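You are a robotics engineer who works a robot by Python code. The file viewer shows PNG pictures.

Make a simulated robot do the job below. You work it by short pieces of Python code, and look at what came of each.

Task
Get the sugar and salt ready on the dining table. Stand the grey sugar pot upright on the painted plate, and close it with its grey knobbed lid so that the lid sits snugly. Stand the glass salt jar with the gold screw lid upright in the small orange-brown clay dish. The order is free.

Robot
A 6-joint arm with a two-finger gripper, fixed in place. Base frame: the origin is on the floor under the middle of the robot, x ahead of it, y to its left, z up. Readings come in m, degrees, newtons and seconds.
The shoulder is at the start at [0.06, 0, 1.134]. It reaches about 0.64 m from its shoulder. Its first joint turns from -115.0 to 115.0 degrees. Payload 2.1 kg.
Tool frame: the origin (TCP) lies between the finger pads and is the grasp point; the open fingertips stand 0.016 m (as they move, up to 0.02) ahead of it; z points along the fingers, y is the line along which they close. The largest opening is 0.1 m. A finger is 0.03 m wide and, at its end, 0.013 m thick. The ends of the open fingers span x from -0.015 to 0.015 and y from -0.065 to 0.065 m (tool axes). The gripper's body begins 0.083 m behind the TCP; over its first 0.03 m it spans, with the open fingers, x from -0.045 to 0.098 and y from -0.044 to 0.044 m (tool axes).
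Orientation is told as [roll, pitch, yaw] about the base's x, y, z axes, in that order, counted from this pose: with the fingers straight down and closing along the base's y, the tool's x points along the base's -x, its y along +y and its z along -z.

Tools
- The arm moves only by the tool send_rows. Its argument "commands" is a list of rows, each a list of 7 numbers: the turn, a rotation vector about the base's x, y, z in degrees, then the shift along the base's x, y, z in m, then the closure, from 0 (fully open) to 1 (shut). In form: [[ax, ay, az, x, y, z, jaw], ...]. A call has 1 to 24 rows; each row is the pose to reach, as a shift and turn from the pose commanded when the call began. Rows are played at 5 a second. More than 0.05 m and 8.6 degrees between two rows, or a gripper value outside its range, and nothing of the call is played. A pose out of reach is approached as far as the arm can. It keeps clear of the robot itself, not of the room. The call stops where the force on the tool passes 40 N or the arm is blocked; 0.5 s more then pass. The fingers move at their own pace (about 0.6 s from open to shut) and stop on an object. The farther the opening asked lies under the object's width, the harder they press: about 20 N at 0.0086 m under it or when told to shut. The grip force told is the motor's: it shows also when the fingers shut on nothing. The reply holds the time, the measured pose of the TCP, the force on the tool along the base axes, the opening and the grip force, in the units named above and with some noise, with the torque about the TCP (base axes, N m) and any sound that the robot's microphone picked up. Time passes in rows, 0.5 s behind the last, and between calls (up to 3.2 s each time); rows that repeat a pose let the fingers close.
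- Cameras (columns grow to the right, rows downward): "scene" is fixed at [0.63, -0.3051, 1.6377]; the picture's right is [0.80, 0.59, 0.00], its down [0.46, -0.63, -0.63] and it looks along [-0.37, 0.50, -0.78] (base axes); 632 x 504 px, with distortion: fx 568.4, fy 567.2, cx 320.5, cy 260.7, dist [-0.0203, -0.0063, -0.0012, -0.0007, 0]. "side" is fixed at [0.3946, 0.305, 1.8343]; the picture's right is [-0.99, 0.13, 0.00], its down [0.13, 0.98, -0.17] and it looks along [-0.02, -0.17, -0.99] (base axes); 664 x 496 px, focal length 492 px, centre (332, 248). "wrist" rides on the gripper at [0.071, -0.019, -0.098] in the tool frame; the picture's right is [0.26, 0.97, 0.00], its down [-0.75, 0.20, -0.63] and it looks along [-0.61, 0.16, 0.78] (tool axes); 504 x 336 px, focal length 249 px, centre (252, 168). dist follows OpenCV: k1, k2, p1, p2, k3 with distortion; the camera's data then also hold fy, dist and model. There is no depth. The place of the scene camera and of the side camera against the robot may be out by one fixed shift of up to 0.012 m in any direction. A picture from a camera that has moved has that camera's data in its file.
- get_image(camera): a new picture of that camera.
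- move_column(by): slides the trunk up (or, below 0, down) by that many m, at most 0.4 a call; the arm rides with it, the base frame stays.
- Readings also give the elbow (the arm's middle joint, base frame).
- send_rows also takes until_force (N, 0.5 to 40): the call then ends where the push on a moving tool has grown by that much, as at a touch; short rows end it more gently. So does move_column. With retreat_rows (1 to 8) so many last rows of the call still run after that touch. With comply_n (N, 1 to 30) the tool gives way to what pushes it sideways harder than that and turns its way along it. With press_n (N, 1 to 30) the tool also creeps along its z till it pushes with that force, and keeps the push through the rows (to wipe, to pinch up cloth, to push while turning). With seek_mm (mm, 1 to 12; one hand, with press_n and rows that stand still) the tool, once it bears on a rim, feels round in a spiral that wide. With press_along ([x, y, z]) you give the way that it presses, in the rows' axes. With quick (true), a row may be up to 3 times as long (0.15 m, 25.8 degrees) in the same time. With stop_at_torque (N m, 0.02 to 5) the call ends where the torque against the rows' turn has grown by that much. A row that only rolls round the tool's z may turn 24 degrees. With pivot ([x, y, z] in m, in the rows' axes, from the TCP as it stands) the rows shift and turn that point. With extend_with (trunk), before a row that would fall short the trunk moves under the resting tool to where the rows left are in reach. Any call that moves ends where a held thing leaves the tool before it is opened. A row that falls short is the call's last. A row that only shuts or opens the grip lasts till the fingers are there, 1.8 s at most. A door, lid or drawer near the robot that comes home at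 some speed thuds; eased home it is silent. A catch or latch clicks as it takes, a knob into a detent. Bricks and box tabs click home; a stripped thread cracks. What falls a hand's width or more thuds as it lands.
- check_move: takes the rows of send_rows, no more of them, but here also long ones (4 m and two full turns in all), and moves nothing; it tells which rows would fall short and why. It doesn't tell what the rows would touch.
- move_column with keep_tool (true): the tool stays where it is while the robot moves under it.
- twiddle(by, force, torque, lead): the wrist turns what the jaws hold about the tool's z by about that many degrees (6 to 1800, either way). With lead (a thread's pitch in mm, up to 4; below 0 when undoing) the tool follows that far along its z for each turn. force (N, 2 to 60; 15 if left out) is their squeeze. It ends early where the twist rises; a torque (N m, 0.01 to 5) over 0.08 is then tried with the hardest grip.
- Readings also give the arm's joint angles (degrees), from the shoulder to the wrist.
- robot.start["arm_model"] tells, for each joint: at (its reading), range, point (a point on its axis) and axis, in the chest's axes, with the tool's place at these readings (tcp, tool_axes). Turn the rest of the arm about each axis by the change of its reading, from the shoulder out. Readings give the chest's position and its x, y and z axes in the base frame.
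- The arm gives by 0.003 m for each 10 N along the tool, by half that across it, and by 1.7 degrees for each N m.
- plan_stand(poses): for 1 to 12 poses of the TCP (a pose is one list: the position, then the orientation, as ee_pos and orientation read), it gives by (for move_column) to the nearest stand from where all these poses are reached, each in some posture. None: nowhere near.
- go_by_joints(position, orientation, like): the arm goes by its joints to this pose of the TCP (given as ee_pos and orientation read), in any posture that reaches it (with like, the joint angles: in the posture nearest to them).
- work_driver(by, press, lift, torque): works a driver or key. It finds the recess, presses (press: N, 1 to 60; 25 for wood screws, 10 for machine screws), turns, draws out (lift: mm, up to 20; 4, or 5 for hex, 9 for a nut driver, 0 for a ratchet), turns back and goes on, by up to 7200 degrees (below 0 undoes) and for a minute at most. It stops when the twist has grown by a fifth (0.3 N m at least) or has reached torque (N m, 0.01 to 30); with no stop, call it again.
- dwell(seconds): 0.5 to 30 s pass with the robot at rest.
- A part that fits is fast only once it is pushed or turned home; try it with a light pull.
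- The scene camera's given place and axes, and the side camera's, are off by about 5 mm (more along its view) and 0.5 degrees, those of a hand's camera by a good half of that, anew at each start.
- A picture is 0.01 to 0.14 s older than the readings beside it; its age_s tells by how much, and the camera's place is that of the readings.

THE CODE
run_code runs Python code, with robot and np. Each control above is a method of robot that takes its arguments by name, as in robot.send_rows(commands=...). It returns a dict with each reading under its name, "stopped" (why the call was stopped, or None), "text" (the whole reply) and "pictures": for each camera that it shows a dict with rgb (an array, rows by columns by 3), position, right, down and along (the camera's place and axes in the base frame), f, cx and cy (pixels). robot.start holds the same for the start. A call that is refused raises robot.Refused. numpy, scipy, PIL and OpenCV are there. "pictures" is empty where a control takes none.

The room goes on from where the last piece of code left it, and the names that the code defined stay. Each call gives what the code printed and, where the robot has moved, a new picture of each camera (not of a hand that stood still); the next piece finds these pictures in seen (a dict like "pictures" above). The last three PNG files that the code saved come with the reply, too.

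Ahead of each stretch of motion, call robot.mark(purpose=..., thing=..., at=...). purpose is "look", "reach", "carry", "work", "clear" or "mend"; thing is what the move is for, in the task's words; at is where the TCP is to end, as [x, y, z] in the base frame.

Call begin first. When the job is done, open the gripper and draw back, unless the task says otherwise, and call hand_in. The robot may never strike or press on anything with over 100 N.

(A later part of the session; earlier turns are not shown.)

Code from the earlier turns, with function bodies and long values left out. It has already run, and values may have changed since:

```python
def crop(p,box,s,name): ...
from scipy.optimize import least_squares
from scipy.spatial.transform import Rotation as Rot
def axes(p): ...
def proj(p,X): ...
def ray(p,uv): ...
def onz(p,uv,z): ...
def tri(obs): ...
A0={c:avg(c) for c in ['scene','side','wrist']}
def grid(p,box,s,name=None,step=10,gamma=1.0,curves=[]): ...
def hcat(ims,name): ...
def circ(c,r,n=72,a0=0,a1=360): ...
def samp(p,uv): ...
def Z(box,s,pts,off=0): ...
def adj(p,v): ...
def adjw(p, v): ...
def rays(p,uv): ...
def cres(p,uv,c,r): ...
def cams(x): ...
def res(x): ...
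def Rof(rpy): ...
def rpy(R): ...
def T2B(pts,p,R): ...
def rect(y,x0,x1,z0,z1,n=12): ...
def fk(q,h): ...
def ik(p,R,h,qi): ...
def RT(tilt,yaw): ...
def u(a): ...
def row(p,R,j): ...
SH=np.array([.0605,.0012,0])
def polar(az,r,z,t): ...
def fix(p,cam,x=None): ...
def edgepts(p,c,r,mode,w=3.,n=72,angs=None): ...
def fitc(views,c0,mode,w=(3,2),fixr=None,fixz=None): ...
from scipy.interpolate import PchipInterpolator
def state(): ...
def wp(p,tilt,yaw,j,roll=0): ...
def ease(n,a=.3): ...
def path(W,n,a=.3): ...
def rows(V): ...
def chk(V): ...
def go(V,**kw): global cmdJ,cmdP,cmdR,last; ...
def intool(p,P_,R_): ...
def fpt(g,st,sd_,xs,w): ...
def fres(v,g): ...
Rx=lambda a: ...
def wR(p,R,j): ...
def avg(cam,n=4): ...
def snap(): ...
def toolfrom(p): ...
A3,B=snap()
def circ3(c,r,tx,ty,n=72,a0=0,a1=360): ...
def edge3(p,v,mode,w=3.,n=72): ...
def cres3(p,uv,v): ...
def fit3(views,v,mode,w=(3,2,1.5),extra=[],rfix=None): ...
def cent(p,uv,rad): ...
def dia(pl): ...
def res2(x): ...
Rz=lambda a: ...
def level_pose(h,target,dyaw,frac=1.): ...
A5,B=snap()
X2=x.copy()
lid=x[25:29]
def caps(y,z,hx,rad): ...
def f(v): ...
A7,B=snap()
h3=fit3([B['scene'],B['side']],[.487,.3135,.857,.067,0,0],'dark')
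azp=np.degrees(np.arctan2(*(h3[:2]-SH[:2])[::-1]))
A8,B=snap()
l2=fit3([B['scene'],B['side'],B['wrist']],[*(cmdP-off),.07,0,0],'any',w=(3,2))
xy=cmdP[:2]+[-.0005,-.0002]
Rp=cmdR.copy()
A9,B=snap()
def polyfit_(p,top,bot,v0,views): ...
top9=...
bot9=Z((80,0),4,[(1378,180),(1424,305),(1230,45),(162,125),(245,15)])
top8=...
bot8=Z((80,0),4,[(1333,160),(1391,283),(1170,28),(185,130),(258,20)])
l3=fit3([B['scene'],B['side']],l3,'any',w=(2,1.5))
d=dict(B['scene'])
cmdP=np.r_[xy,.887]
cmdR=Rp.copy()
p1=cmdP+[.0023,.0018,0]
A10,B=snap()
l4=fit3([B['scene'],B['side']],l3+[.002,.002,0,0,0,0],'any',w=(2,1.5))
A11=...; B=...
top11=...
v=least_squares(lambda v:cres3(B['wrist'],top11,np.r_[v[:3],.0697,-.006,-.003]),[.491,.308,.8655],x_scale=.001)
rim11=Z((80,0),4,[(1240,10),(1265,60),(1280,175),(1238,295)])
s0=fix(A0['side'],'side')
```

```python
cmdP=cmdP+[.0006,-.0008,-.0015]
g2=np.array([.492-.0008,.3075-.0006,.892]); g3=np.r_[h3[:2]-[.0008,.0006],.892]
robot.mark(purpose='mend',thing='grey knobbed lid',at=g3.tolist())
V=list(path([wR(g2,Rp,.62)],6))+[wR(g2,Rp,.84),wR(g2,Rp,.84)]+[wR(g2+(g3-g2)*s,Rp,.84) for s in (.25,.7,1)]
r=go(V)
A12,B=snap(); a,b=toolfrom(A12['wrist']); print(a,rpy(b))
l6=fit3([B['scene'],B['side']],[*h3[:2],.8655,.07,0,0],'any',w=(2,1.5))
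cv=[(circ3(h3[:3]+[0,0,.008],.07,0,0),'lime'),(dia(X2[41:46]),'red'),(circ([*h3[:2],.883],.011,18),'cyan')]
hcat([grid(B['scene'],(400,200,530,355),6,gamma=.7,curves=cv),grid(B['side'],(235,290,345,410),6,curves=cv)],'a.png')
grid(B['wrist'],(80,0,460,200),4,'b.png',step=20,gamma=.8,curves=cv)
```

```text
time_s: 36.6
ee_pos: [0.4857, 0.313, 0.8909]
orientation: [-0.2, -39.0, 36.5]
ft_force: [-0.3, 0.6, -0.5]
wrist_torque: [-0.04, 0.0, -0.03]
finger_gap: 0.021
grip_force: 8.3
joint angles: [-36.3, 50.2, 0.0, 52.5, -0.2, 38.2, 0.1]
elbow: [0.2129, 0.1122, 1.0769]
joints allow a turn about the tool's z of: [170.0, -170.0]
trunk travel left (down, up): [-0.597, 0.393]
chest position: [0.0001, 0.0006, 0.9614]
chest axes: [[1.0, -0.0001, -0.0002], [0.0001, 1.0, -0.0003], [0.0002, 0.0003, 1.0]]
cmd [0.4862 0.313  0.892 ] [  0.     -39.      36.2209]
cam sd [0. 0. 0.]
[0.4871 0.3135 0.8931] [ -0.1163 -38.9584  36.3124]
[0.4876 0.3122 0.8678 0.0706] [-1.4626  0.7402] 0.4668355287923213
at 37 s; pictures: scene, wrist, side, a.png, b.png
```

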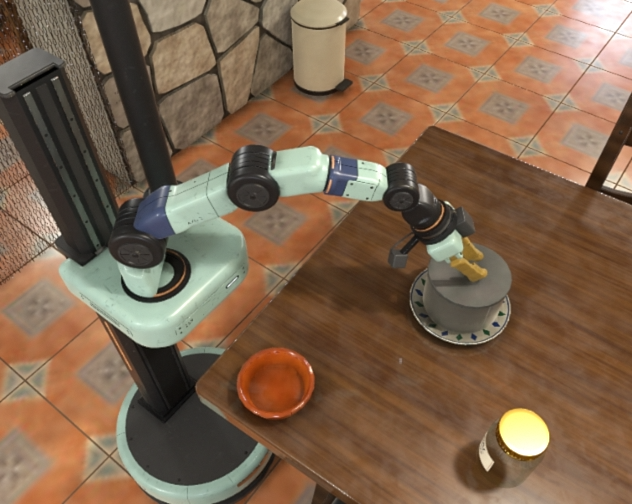

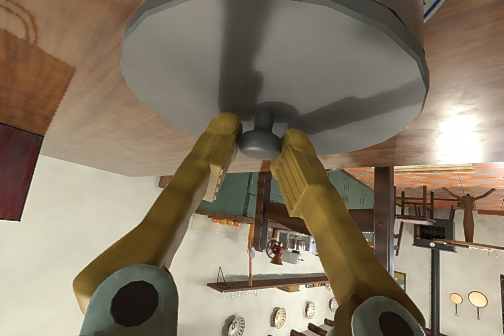

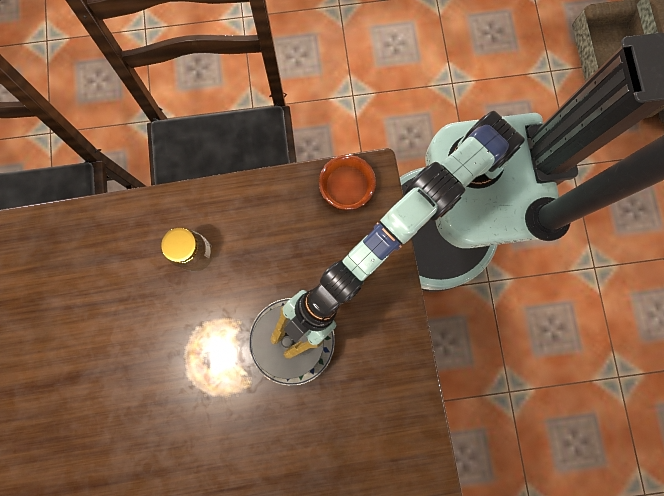

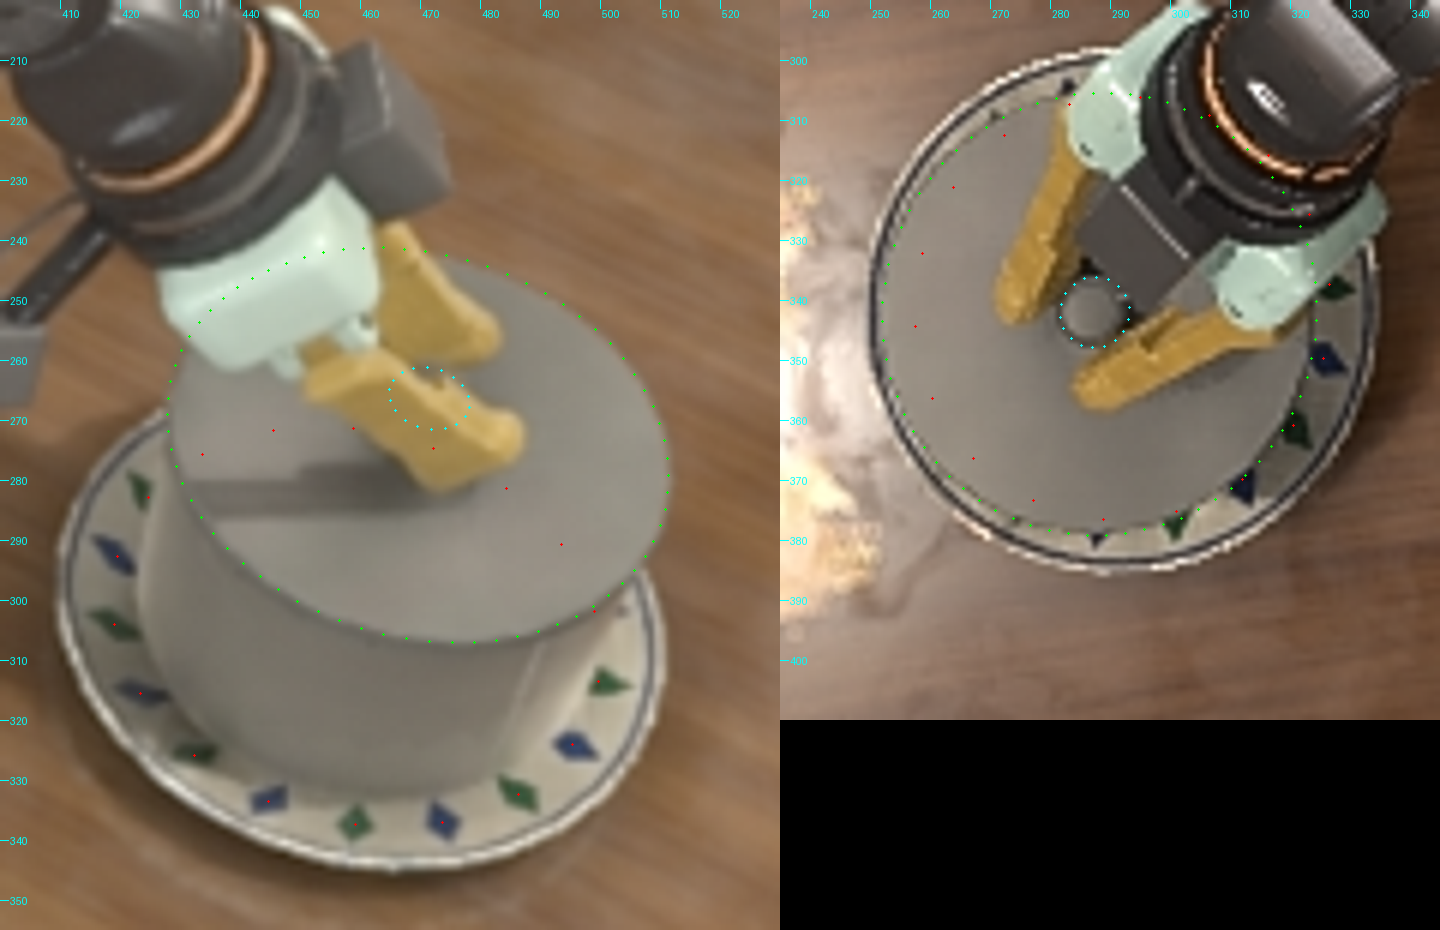

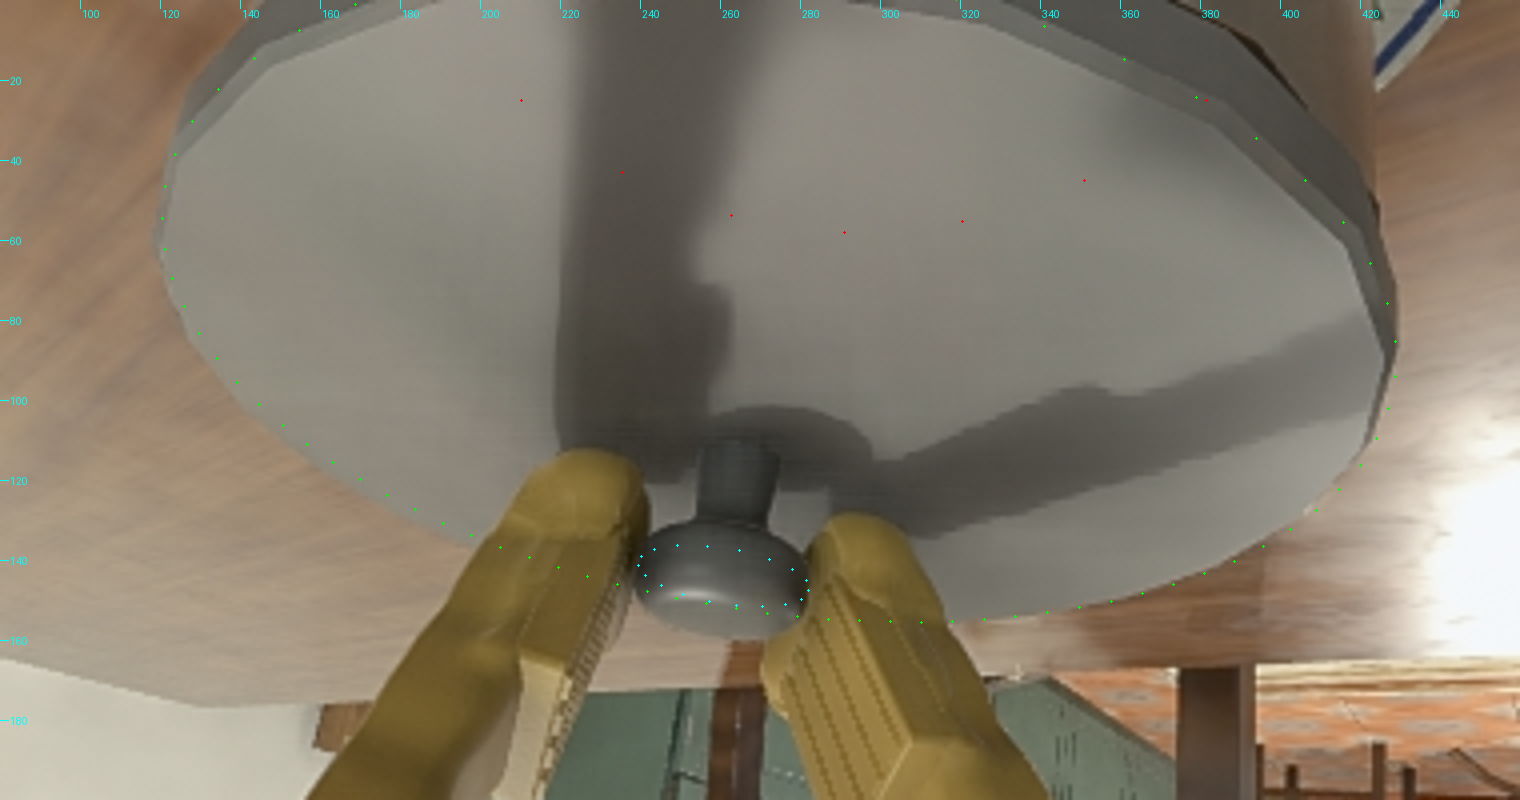

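```python
up=g3+[0,0,.035]-.010*u(azp)
robot.mark(purpose='clear',thing='grey knobbed lid',at=up.tolist())
r=go([wR(g3,Rp,.66)]+[wR(g3+(up-g3)*s,Rp,j) for s,j in ((.12,.66),(.45,.66),(.8,.6),(1,.5))])
A13,B=snap()
cv=[(circ3(h3[:3]+[0,0,.008],.07,0,0),'lime'),(dia(X2[41:46]),'red'),(circ([*h3[:2],.883],.011,18),'cyan')]
grid(B['wrist'],(80,0,460,200),3,'b.png',step=20,gamma=.8,curves=cv)
a,b=toolfrom(A5['wrist'])
cv=[(T2B(rect(y,.06,.098,-.125,-.083),a,b),c) for y,c in((-.036,'red'),(-.006,'lime'))]
a2,b2=toolfrom(A3['wrist'])
cv2_=[(T2B(rect(y,.06,.098,-.125,-.083),a2,b2),c) for y,c in((-.036,'red'),(-.006,'lime'))]
hcat([grid(fix(A5['scene'],'scene'),(360,215,420,280),8,gamma=.6,curves=cv),grid(fix(A5['side'],'side'),(325,275,375,330),8,gamma=.6,curves=cv),grid(fix(A3['scene'],'scene'),(260,170,320,235),8,gamma=.6,curves=cv2_)],'a.png')
jar=np.array([.6769,.0986,.8835,.034]); azj=np.degrees(np.arctan2(*(jar[:2]-SH[:2])[::-1])); rj=np.linalg.norm((jar[:3]-SH)[:2]); print(azj,rj)
r0=np.linalg.norm((cmdP-SH)[:2]); az0=np.degrees(np.arctan2(*(cmdP[:2]-SH[:2])[::-1]))
K_=np.array([[az0,r0,cmdP[2],39,.5],[27,.518,.932,46,.2],[17,.522,.905,60,0],[11,.535,.872,71,0],[azj,rj-.072,.860,75,0]])
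L=np.r_[0,np.cumsum(np.linalg.norm(np.diff(K_,axis=0)*[.009,1,1,.003,0],axis=1))]
KK=PchipInterpolator(L/L[-1],K_)(ease(15,.3))
VJ=[wR(*polar(*k[:4]),k[4]) for k in KK]
q=np.array(last['joint angles'])
for v in VJ+[wR(*polar(azj,rj-.002,.844,75),0)]:
    q,e=ik(v[:3],Rof(v[3:6]),.9614,q); print(v,q.round(0),round(e,1))
print(chk(VJ+[wR(*polar(azj,rj-.002,.844,75),0)]))
```

```text
time_s: 38.4
ee_pos: [0.4781, 0.3066, 0.9262]
orientation: [-0.2, -39.1, 36.4]
ft_force: [0.8, 0.3, 0.9]
wrist_torque: [0.0, 0.03, -0.01]
finger_gap: 0.0499
grip_force: 0.0
joint angles: [-36.2, 45.2, 0.0, 52.2, -0.1, 43.5, -0.1]
elbow: [0.2025, 0.1046, 1.0933]
joints allow a turn about the tool's z of: [170.0, -170.0]
trunk travel left (down, up): [-0.597, 0.393]
chest position: [-0.0001, 0.0006, 0.9614]
chest axes: [[1.0, 0.0, 0.0], [0.0, 1.0, -0.0003], [0.0, 0.0003, 1.0]]
cmd [0.4781 0.307  0.927 ] [  0.     -39.      36.2209]
cam sd [0. 0. 0.]
8.979309006385307 0.6240478507294132
[  0.4799   0.3045   0.9275   0.     -39.1781  35.8756   0.4871] [-36.  45.   0.  53.  -0.  43.   0.] 0.0
[  0.4853   0.297    0.9289  -0.     -39.7502  34.8493   0.4492] [-35.  44.   0.  55.  -0.  42.   0.] 0.0
[  0.4939   0.2843   0.9304   0.     -40.8231  33.1583   0.3885] [-33.  43.   0.  57.  -0.  39.   0.] 0.0
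[  0.5051   0.2666   0.9316   0.     -42.5508  30.8349   0.3101] [-31.  41.   0.  61.  -0.  35.   0.] 0.0
[  0.5181   0.2438   0.932    0.     -45.0987  27.9299   0.224 ] [-28.  39.   0.  67.  -0.  29.   0.] 0.0
[  0.5298   0.2211   0.9306   0.     -48.0692  25.1112   0.1514] [-25.  37.   0.  73.  -0.  22.   0.] 0.0
[  0.5405   0.1986   0.9244   0.     -51.699   22.3516   0.08  ] [-22.  36.   0.  80.  -0.  13.   0.] 0.0
[  0.5504   0.1764   0.9153   0.     -55.7053  19.6833   0.0242] [-20.  36.   0.  86.  -1.   2.   1.] 0.0
[  0.5592   0.155    0.9055  -0.     -59.769   17.1428   0.0001] [-17.  37.   0.  91.   0.  -8.  -0.] 0.0
[  0.568    0.1346   0.8942  -0.     -63.9279  14.7245   0.    ] [-15.  40.   0.  95.   0. -18.  -0.] 0.0
[  0.5781   0.1154   0.8807  -0.     -68.2193  12.4424   0.    ] [-12.  44.   0.  96.   0. -28.  -0.] 0.0
[  0.5868   0.1018   0.8709   0.     -71.3549  10.8158   0.    ] [-11.  48.   0.  95.   0. -35.  -0.] 0.0
[  0.5964   0.0934   0.8647   0.     -73.4188   9.764    0.    ] [-10.  52.   0.  92.   0. -37.  -0.] 0.0
[  0.6034   0.0889   0.8612   0.     -74.609    9.1718   0.    ] [ -9.  54.   0.  90.   0. -39.  -0.] 0.0
[  0.6058   0.0874   0.86     0.     -75.       8.9793   0.    ] [ -9.  55.   0.  89.   0. -39.  -0.] 0.0
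[  0.6749   0.0983   0.844    0.     -75.       8.9793   0.    ] [ -9.  78.   0.  42.   0. -15.  -0.] 0.0
every row is in reach
at 38 s; pictures: scene, wrist, side, b.png, a.png
```

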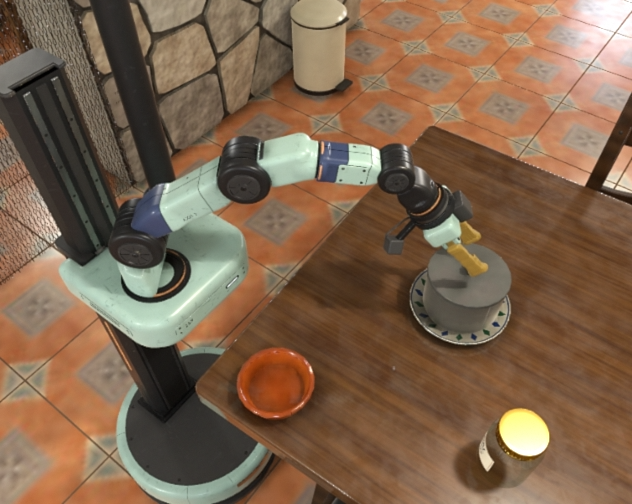

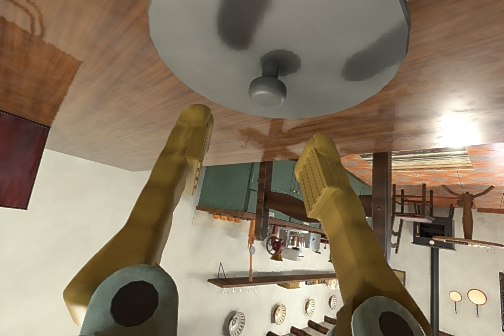

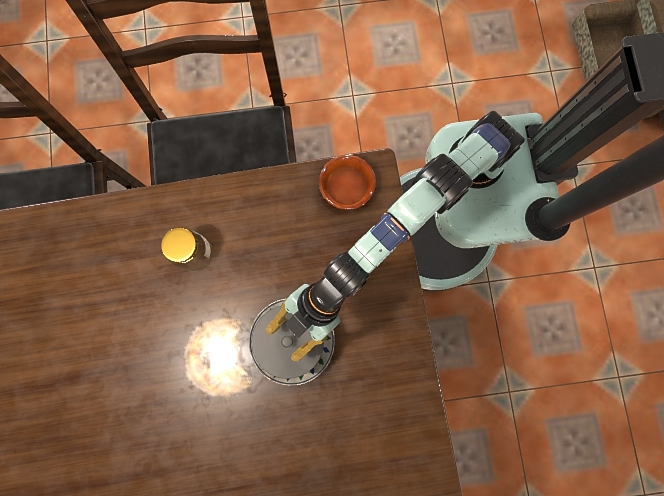

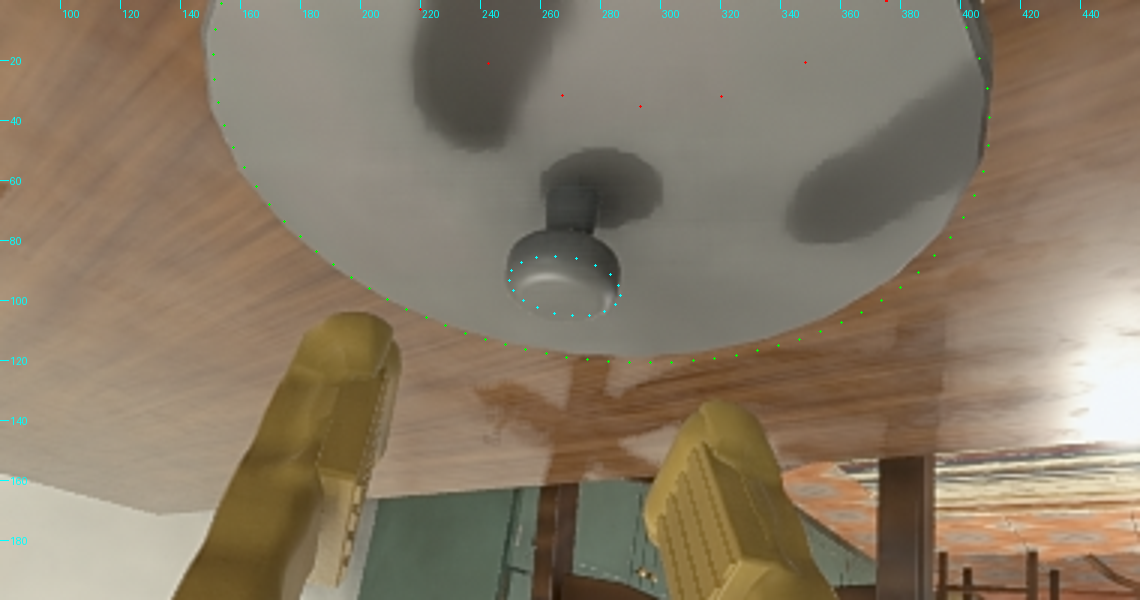

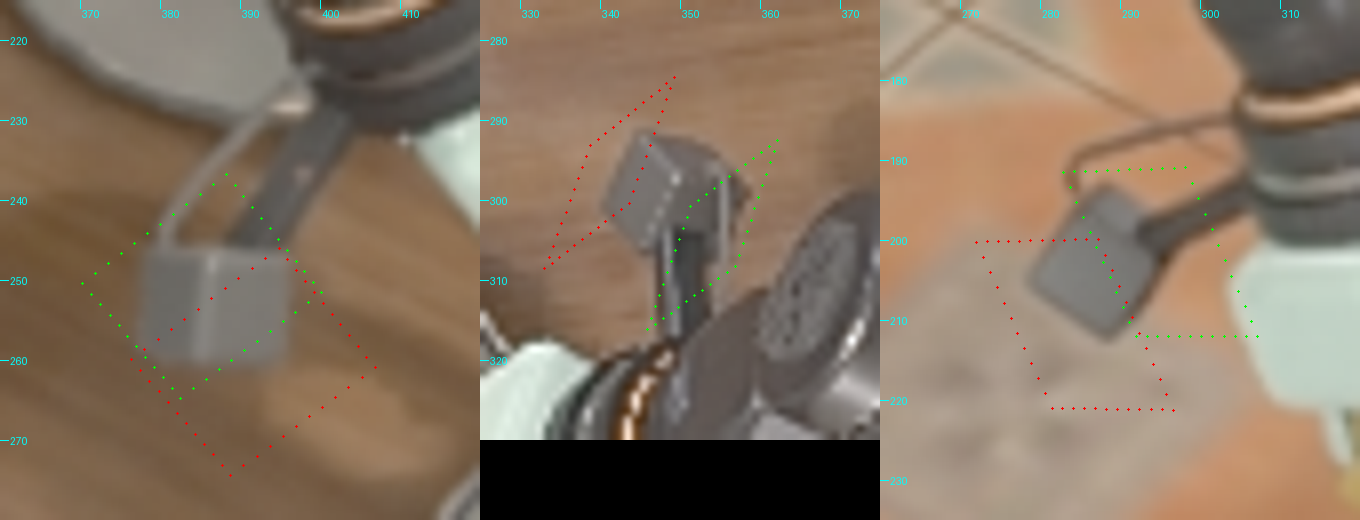

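```python
gj,Rj=polar(azj,rj-.002,.843,75)
robot.mark(purpose='reach',thing='glass salt jar',at=gj.tolist())
r=go(VJ)
A14,B=snap(); a,b=toolfrom(A14['wrist']); print(a,rpy(b))
print(fitc([B['scene'],B['side']],X2[33:37],'fall',w=(2,1.5))[0])
cv=[(circ(jar[:3],.0345),'red'),(circ([*jar[:2],.855],.039),'lime'),(circ([*jar[:2],.762],.039),'cyan'),(circ3(h3[:3]+[0,0,.008],.07,0,0),'lime')]
grid(B['wrist'],(100,0,440,240),4,'a.png',step=20,gamma=.8,curves=cv)
hcat([grid(B['scene'],(380,225,570,504),4,gamma=.7,step=20,curves=cv),grid(B['side'],(150,205,345,400),4,step=20,curves=cv)],'b.png')
```

```text
time_s: 41.7
ee_pos: [0.6059, 0.0881, 0.8615]
orientation: [-0.1, -75.1, 9.0]
ft_force: [0.2, -0.3, -0.6]
wrist_torque: [-0.01, 0.04, 0.02]
finger_gap: 0.0997
grip_force: 0.0
joint angles: [-9.3, 55.1, 0.0, 88.3, 0.8, -38.5, -0.5]
elbow: [0.2513, 0.0317, 1.0617]
joints allow a turn about the tool's z of: [170.0, -170.0]
trunk travel left (down, up): [-0.597, 0.393]
chest position: [-0.0, 0.0005, 0.9614]
chest axes: [[1.0, 0.0, -0.0001], [0.0, 1.0, -0.0003], [0.0001, 0.0003, 1.0]]
cmd [0.6058 0.0874 0.86  ] [  0.     -75.       8.9793]
cam sd [0. 0. 0.]
[0.6051 0.0887 0.8626] [  0.0359 -75.0333   8.7679]
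[0.677  0.0986 0.8829 0.0336]
at 42 s; pictures: scene, wrist, side, a.png, b.png
```

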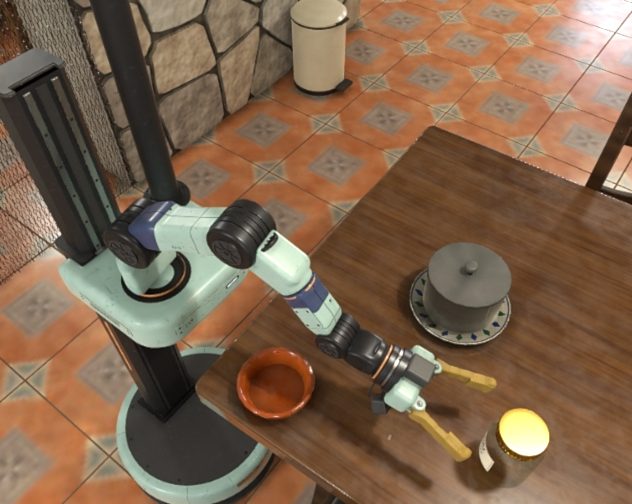

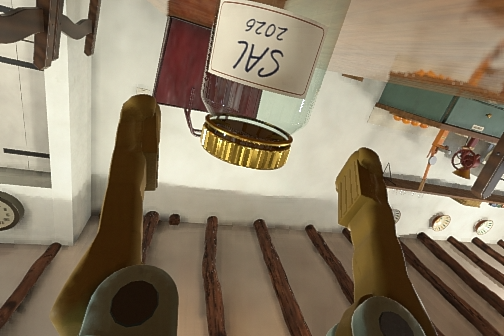

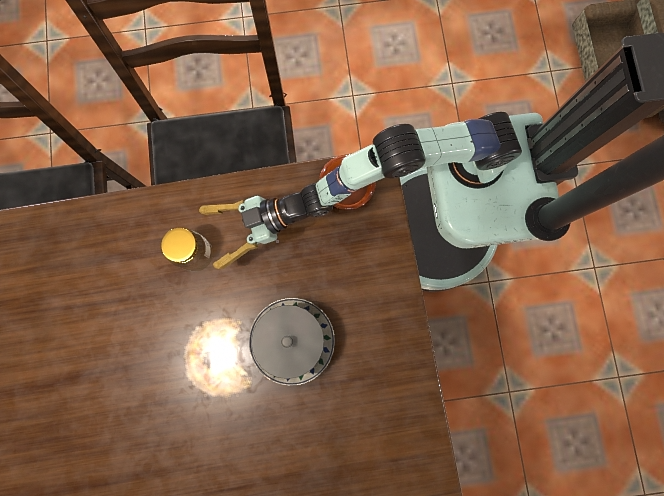

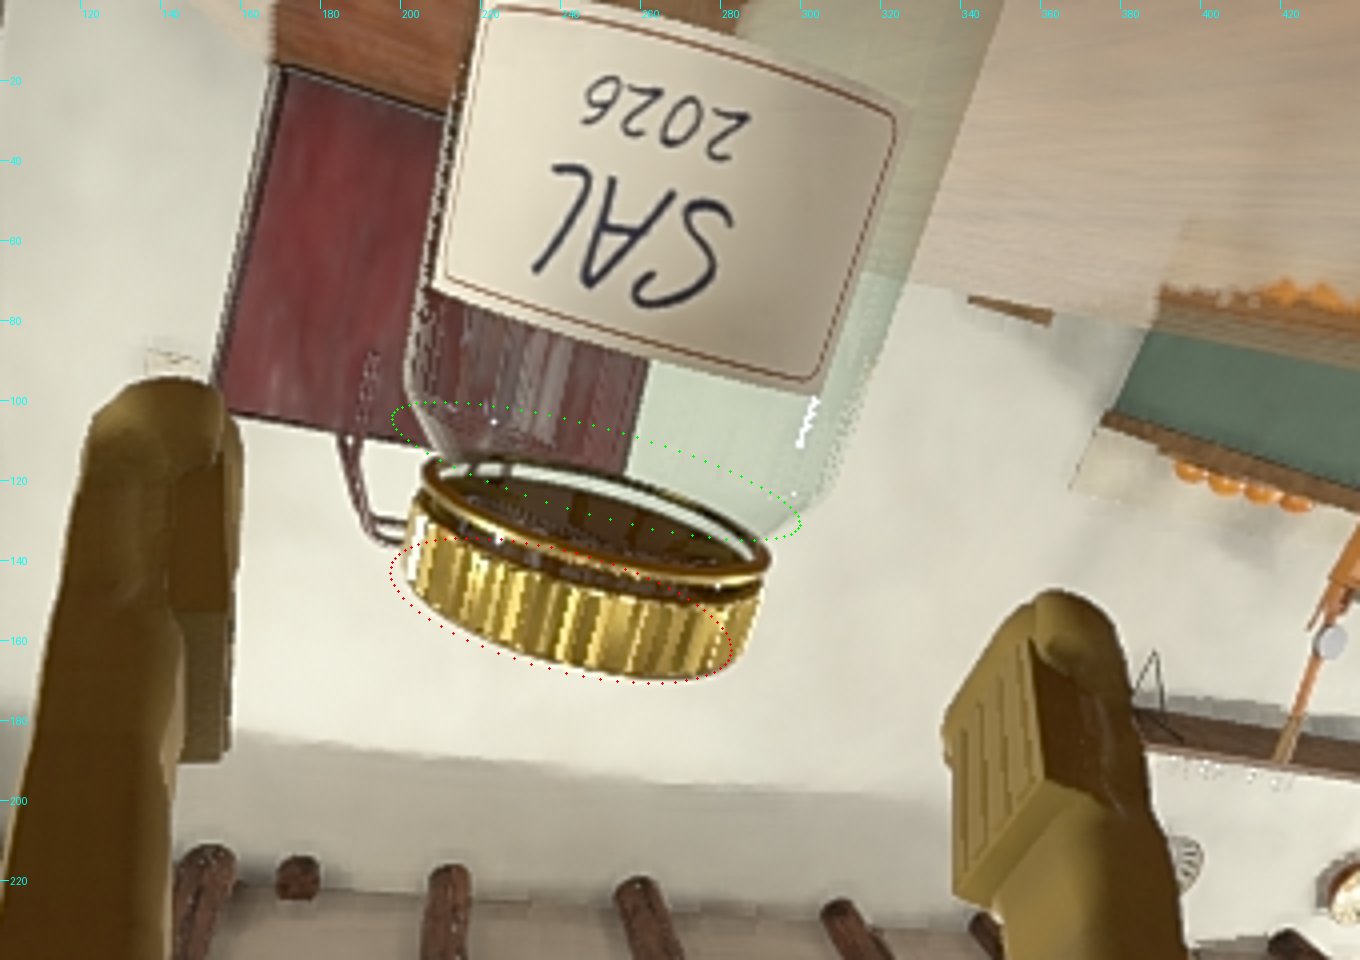

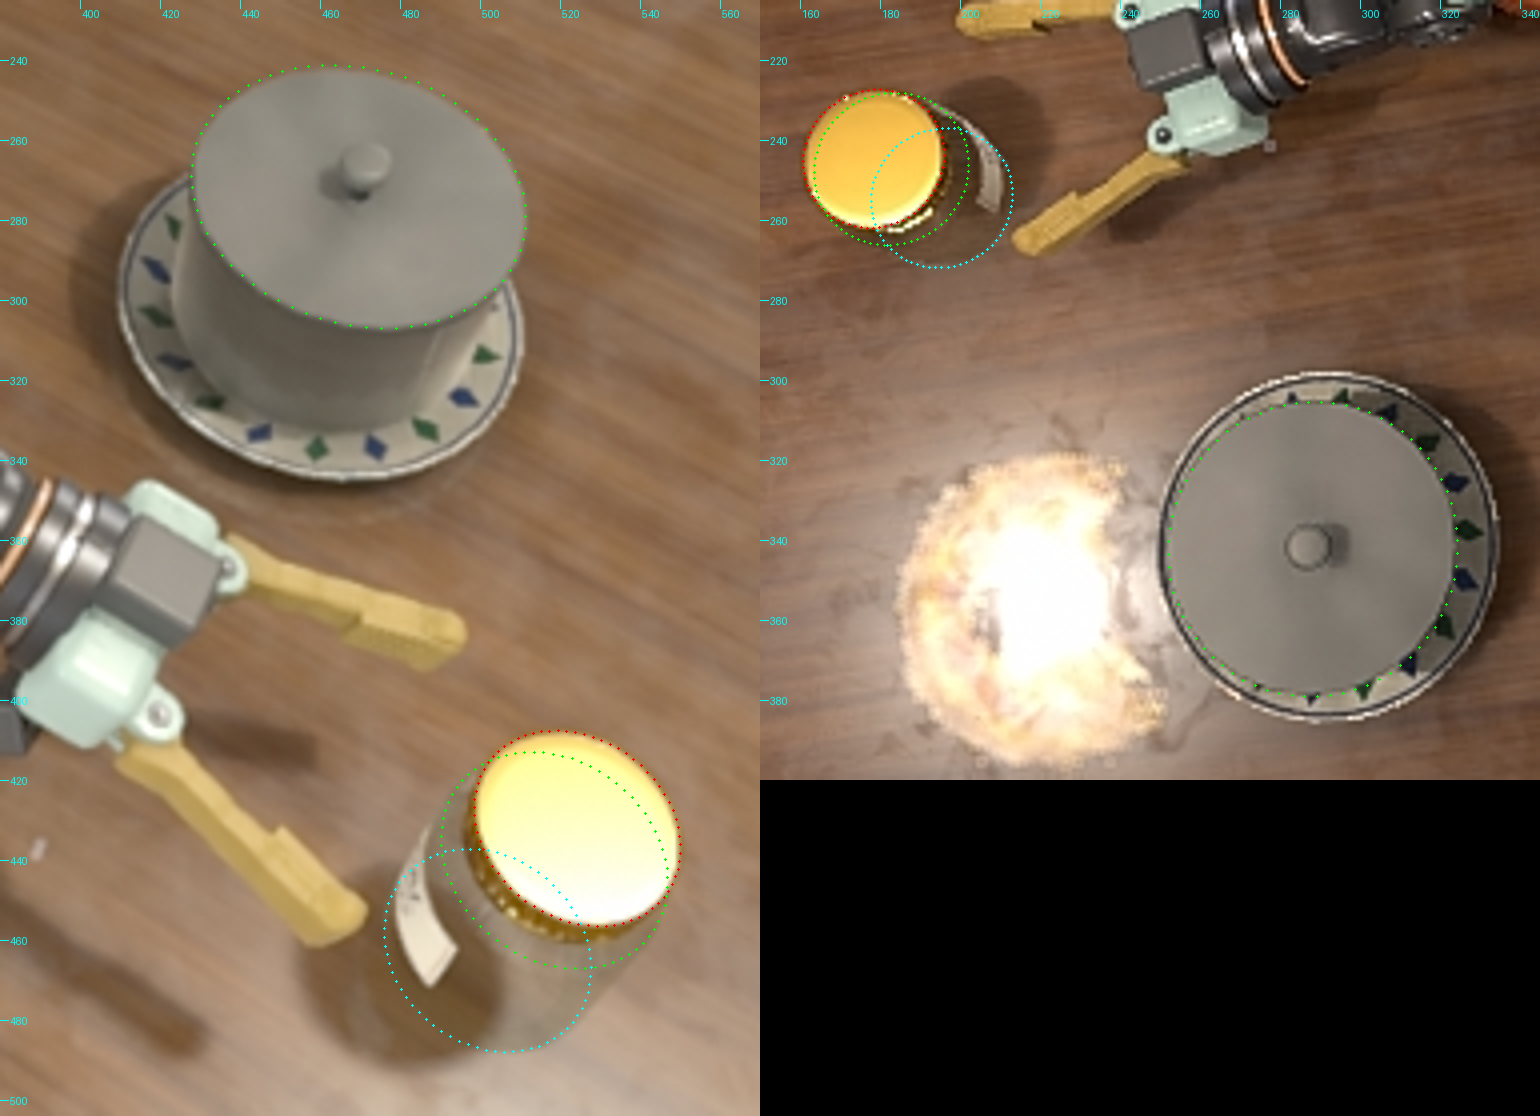

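```python
jc=np.array([.6768,.1000]); azj=np.degrees(np.arctan2(*(jc-SH[:2])[::-1])); rj=np.linalg.norm(jc-SH[:2])
cmdP=cmdP+[0,.0005,.001]
gj,Rj=polar(azj,rj-.001,.8385,75)
DS=np.array([.3241,-.0112]); yd=-57
def carryW(): return [wR(*polar(azj,rj-.008,.865,75),1),wR(*polar(azj,rj-.05,.893,75),1),wp([.5,.055,.903],75,-18,1),wp([.37,.006,.903],75,-49,1),wp([*DS,.895],75,yd,1)]
out=np.r_[DS,.89]-.085*u(yd)
print(chk([wR(gj,Rj,0)]+carryW()+[wp([*DS,.84],75,yd,1),wp(out,75,yd,0)]))
robot.mark(purpose='reach',thing='glass salt jar',at=gj.tolist())
r=go(list(path([wR(gj,Rj,0)],8))+[wR(gj,Rj,.38)])
A15,B=snap(); a,b=toolfrom(A15['wrist']); print(a,rpy(b))
j1=fitc([B['scene'],B['side']],X2[33:37],'fall',w=(2,1.5))[0]; print(j1)
hcat([grid(B['scene'],(420,370,570,504),5,gamma=.7,step=20),grid(B['side'],(150,200,260,290),6,step=20)],'b.png')
```

```text
every row is in reach
time_s: 44.4
ee_pos: [0.6749, 0.099, 0.8377]
orientation: [-0.4, -75.0, 9.9]
ft_force: [-0.9, 0.7, 0.6]
wrist_torque: [-0.04, -0.01, -0.01]
finger_gap: 0.0829
grip_force: 19.9
joint angles: [-9.0, 80.9, 0.0, 38.1, -1.2, -14.0, 0.9]
elbow: [0.2789, 0.033, 0.9648]
joints allow a turn about the tool's z of: [170.0, -170.0]
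trunk travel left (down, up): [-0.597, 0.393]
chest position: [-0.0001, 0.0006, 0.9614]
chest axes: [[1.0, 0.0, 0.0], [0.0, 1.0, -0.0003], [0.0, 0.0003, 1.0]]
cmd [0.6758 0.0998 0.8385] [  0.     -75.       9.1077]
cam sd [0. 0. 0.]
[0.6763 0.0987 0.8368] [ -0.6208 -74.9084   9.8343]
[0.6773 0.098  0.8828 0.0336]
at 44 s; pictures: scene, wrist, side, b.png
```

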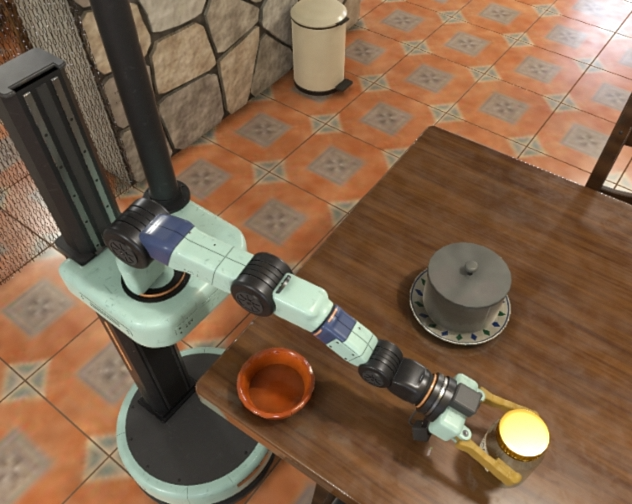

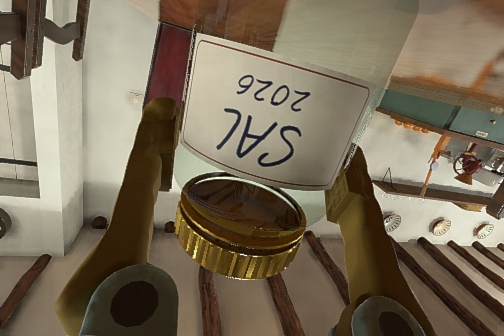

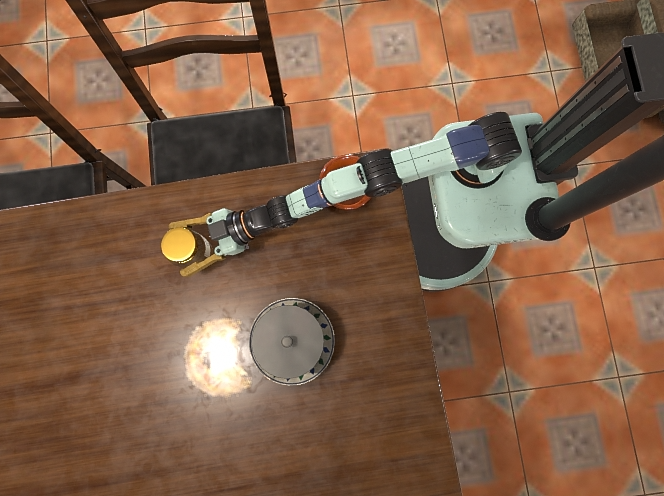

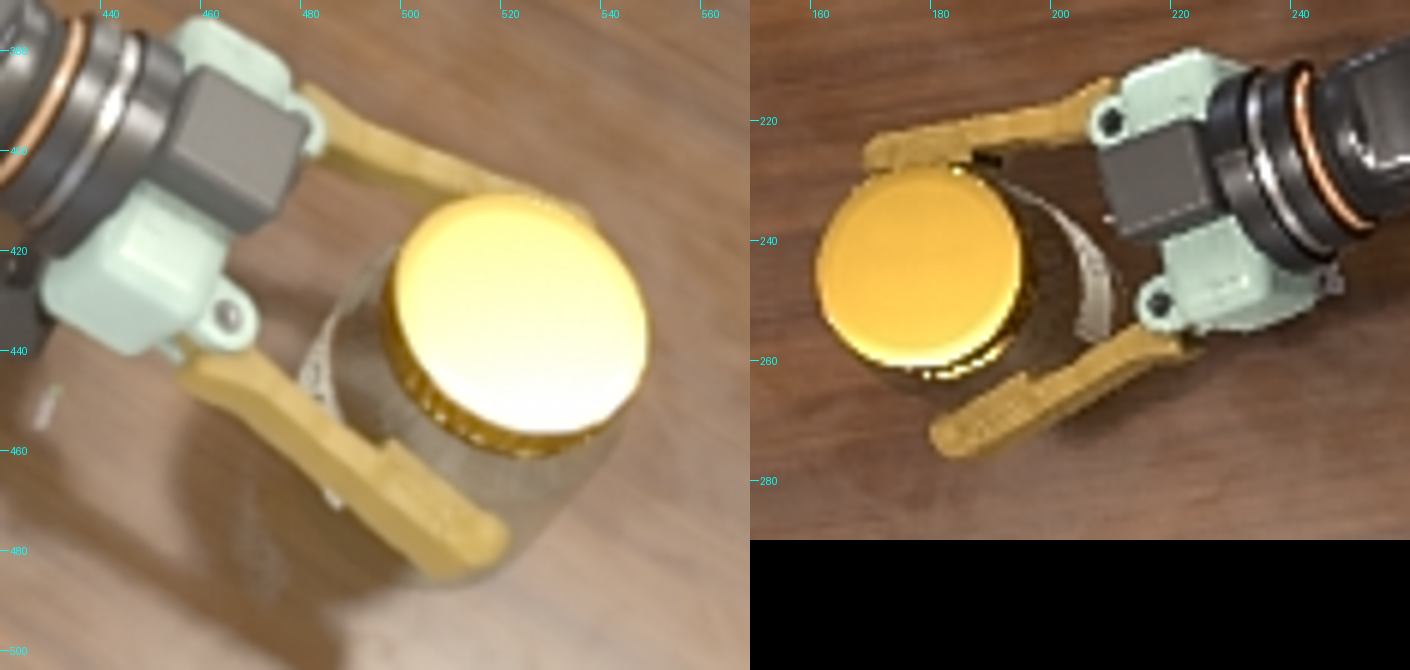

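```python
d1=fitc([B['scene'],B['side']],X2[29:33],'any',w=(2,1.5),fixz=.7925)[0]; print(d1)
end=np.r_[DS,.889]-.001*u(yd)
W=carryW()[:-1]+[wp(end,75,yd,1)]
for w_ in W: w_[6]=.38
V=path(W,22,.28)
q=np.array(last['joint angles']); Q=[q]
for v in V:
    q,e=ik(v[:3],Rof(v[3:6]),.9614,q); Q.append(q)
print(np.abs(np.diff(Q,axis=0)).max(0))
robot.mark(purpose='carry',thing='glass salt jar',at=[*map(float,end[:2]),.845])
r=go(V)
A16,B=snap(); a,b=toolfrom(A16['wrist']); print(a,rpy(b))
j2=fitc([B['scene'],B['side']],[*DS,.934,.0336],'fall',w=(3,2,1.5))[0]; print(j2)
cv=[(circ([*j2[:2],.81],.04),'cyan'),(circ(X2[29:32],.063),'lime')]
hcat([grid(B['scene'],(210,260,350,430),5,gamma=.7,step=20,curves=cv),grid(B['side'],(300,125,410,235),7,step=20,curves=cv)],'b.png')
```

```text
[ 0.324  -0.0117  0.7925  0.0625]
[ 4.5548  8.2136  0.     13.3496 12.6744  5.8378  5.9607]
time_s: 49.3
ee_pos: [0.3227, -0.0112, 0.8864]
orientation: [0.0, -75.3, -57.3]
ft_force: [1.4, 1.0, -1.7]
wrist_torque: [0.0, -0.01, -0.01]
finger_gap: 0.0829
grip_force: 20.3
joint angles: [-48.6, 32.3, 0.0, 132.8, 108.9, -79.8, -14.6]
elbow: [0.1543, 0.1041, 1.1309]
joints allow a turn about the tool's z of: [180.0, -150.0]
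trunk travel left (down, up): [-0.597, 0.393]
chest position: [0.0001, 0.0005, 0.9614]
chest axes: [[1.0, 0.0, -0.0003], [0.0, 1.0, -0.0002], [0.0003, 0.0002, 1.0]]
cmd [ 0.3236 -0.0104  0.889 ] [ -0. -75. -57.]
cam sd [0. 0. 0.]
[ 0.3236 -0.0117  0.8882] [  0.1505 -75.2987 -57.3215]
[ 0.3222 -0.0134  0.9335  0.0344]
at 49 s; pictures: scene, wrist, side, b.png
```

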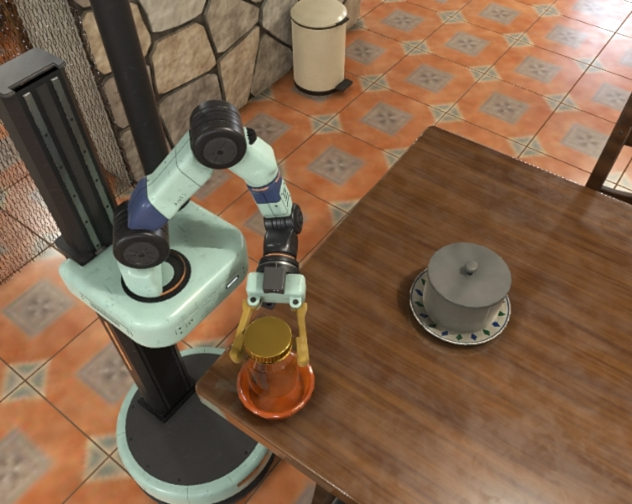

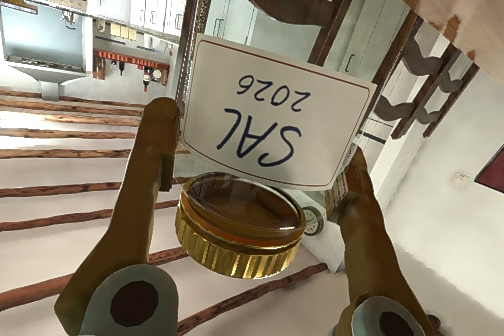

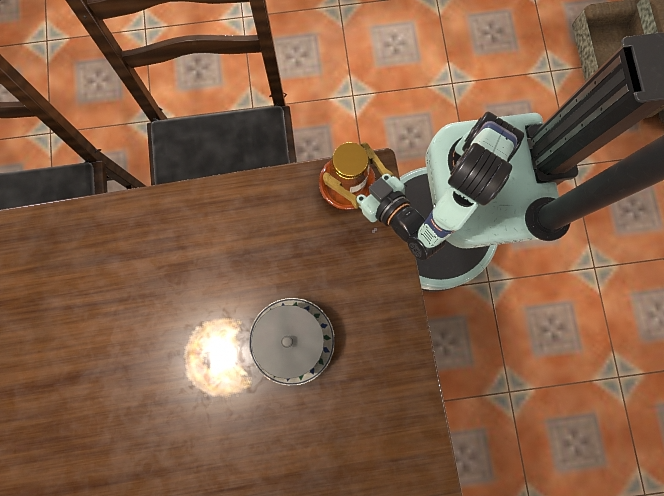

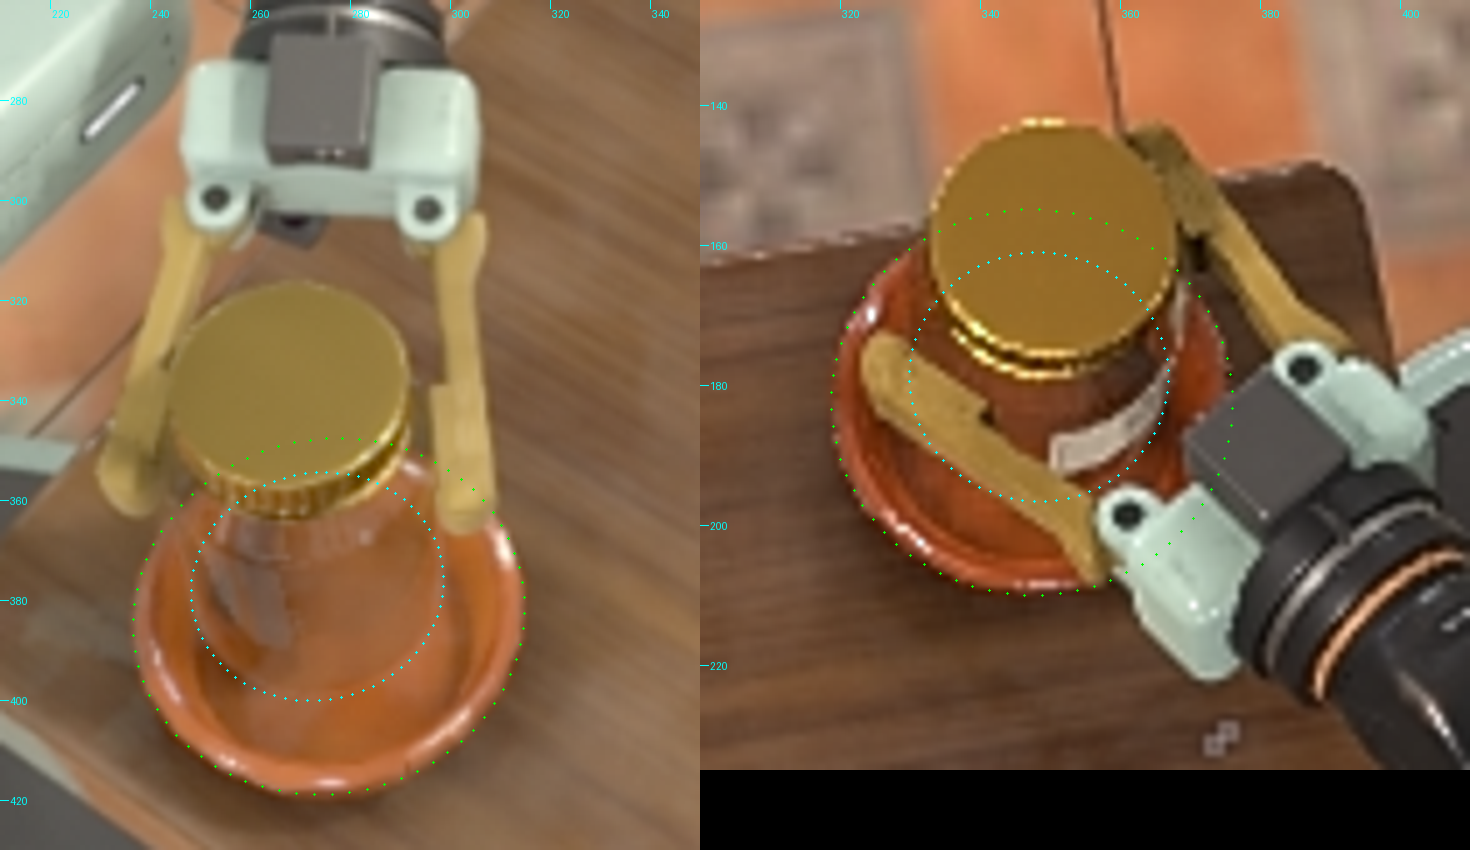

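```python
xy=cmdP[:2]+[.0015,.0015]; Rd=cmdR.copy()
zs=(.884,.879,.874,.869,.864,.859,.855,.8515,.849,.847,.845,.843,.841,.839,.837)
W=[wR([*(cmdP[:2]+(xy-cmdP[:2])*min(1,(i+1)/3)),z],Rd,.38) for i,z in enumerate(zs)]
robot.mark(purpose='carry',thing='glass salt jar',at=[*map(float,xy),.845])
r=go(W,until_force=3.5)
A17,B=snap(); a,b=toolfrom(A17['wrist']); print(a,rpy(b))
j3=fitc([B['scene'],B['side']],[*DS,cmdP[2]+.046,.0336],'fall',w=(3,2,1.5))[0]; print(j3)
cv=[(circ([*j3[:2],.766],.04),'cyan'),(circ(X2[29:32],.063),'lime')]
hcat([grid(B['scene'],(210,260,350,430),5,gamma=.7,step=20,curves=cv),grid(B['side'],(300,125,410,235),7,step=20,curves=cv)],'b.png')
```

```text
time_s: 52.4
ee_pos: [0.3257, -0.0091, 0.8443]
orientation: [-0.4, -75.1, -56.7]
ft_force: [0.2, 0.7, -0.2]
wrist_torque: [-0.02, 0.01, 0.02]
finger_gap: 0.0829
grip_force: 19.7
joint angles: [-48.3, 44.0, 0.0, 129.3, 107.1, -76.8, -6.7]
elbow: [0.1768, 0.1286, 1.1002]
joints allow a turn about the tool's z of: [170.0, -160.0]
trunk travel left (down, up): [-0.596, 0.394]
chest position: [-0.0001, 0.0006, 0.9614]
chest axes: [[1.0, 0.0, 0.0], [0.0, 1.0, -0.0003], [0.0, 0.0003, 1.0]]
stopped in row 13: the force on the tool changed by as much as was asked; the commanded pose now lies on the row's line, as far along as the tool got
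cmd [ 0.3257 -0.0091  0.8443] [ -0.4 -75.1 -56.7]
cam sd [0. 0. 0.]
[ 0.3259 -0.0103  0.8451] [  0.0713 -74.9155 -57.2291]
[ 0.3249 -0.0111  0.8896  0.0344]
at 52 s; pictures: scene, wrist, side, b.png
```

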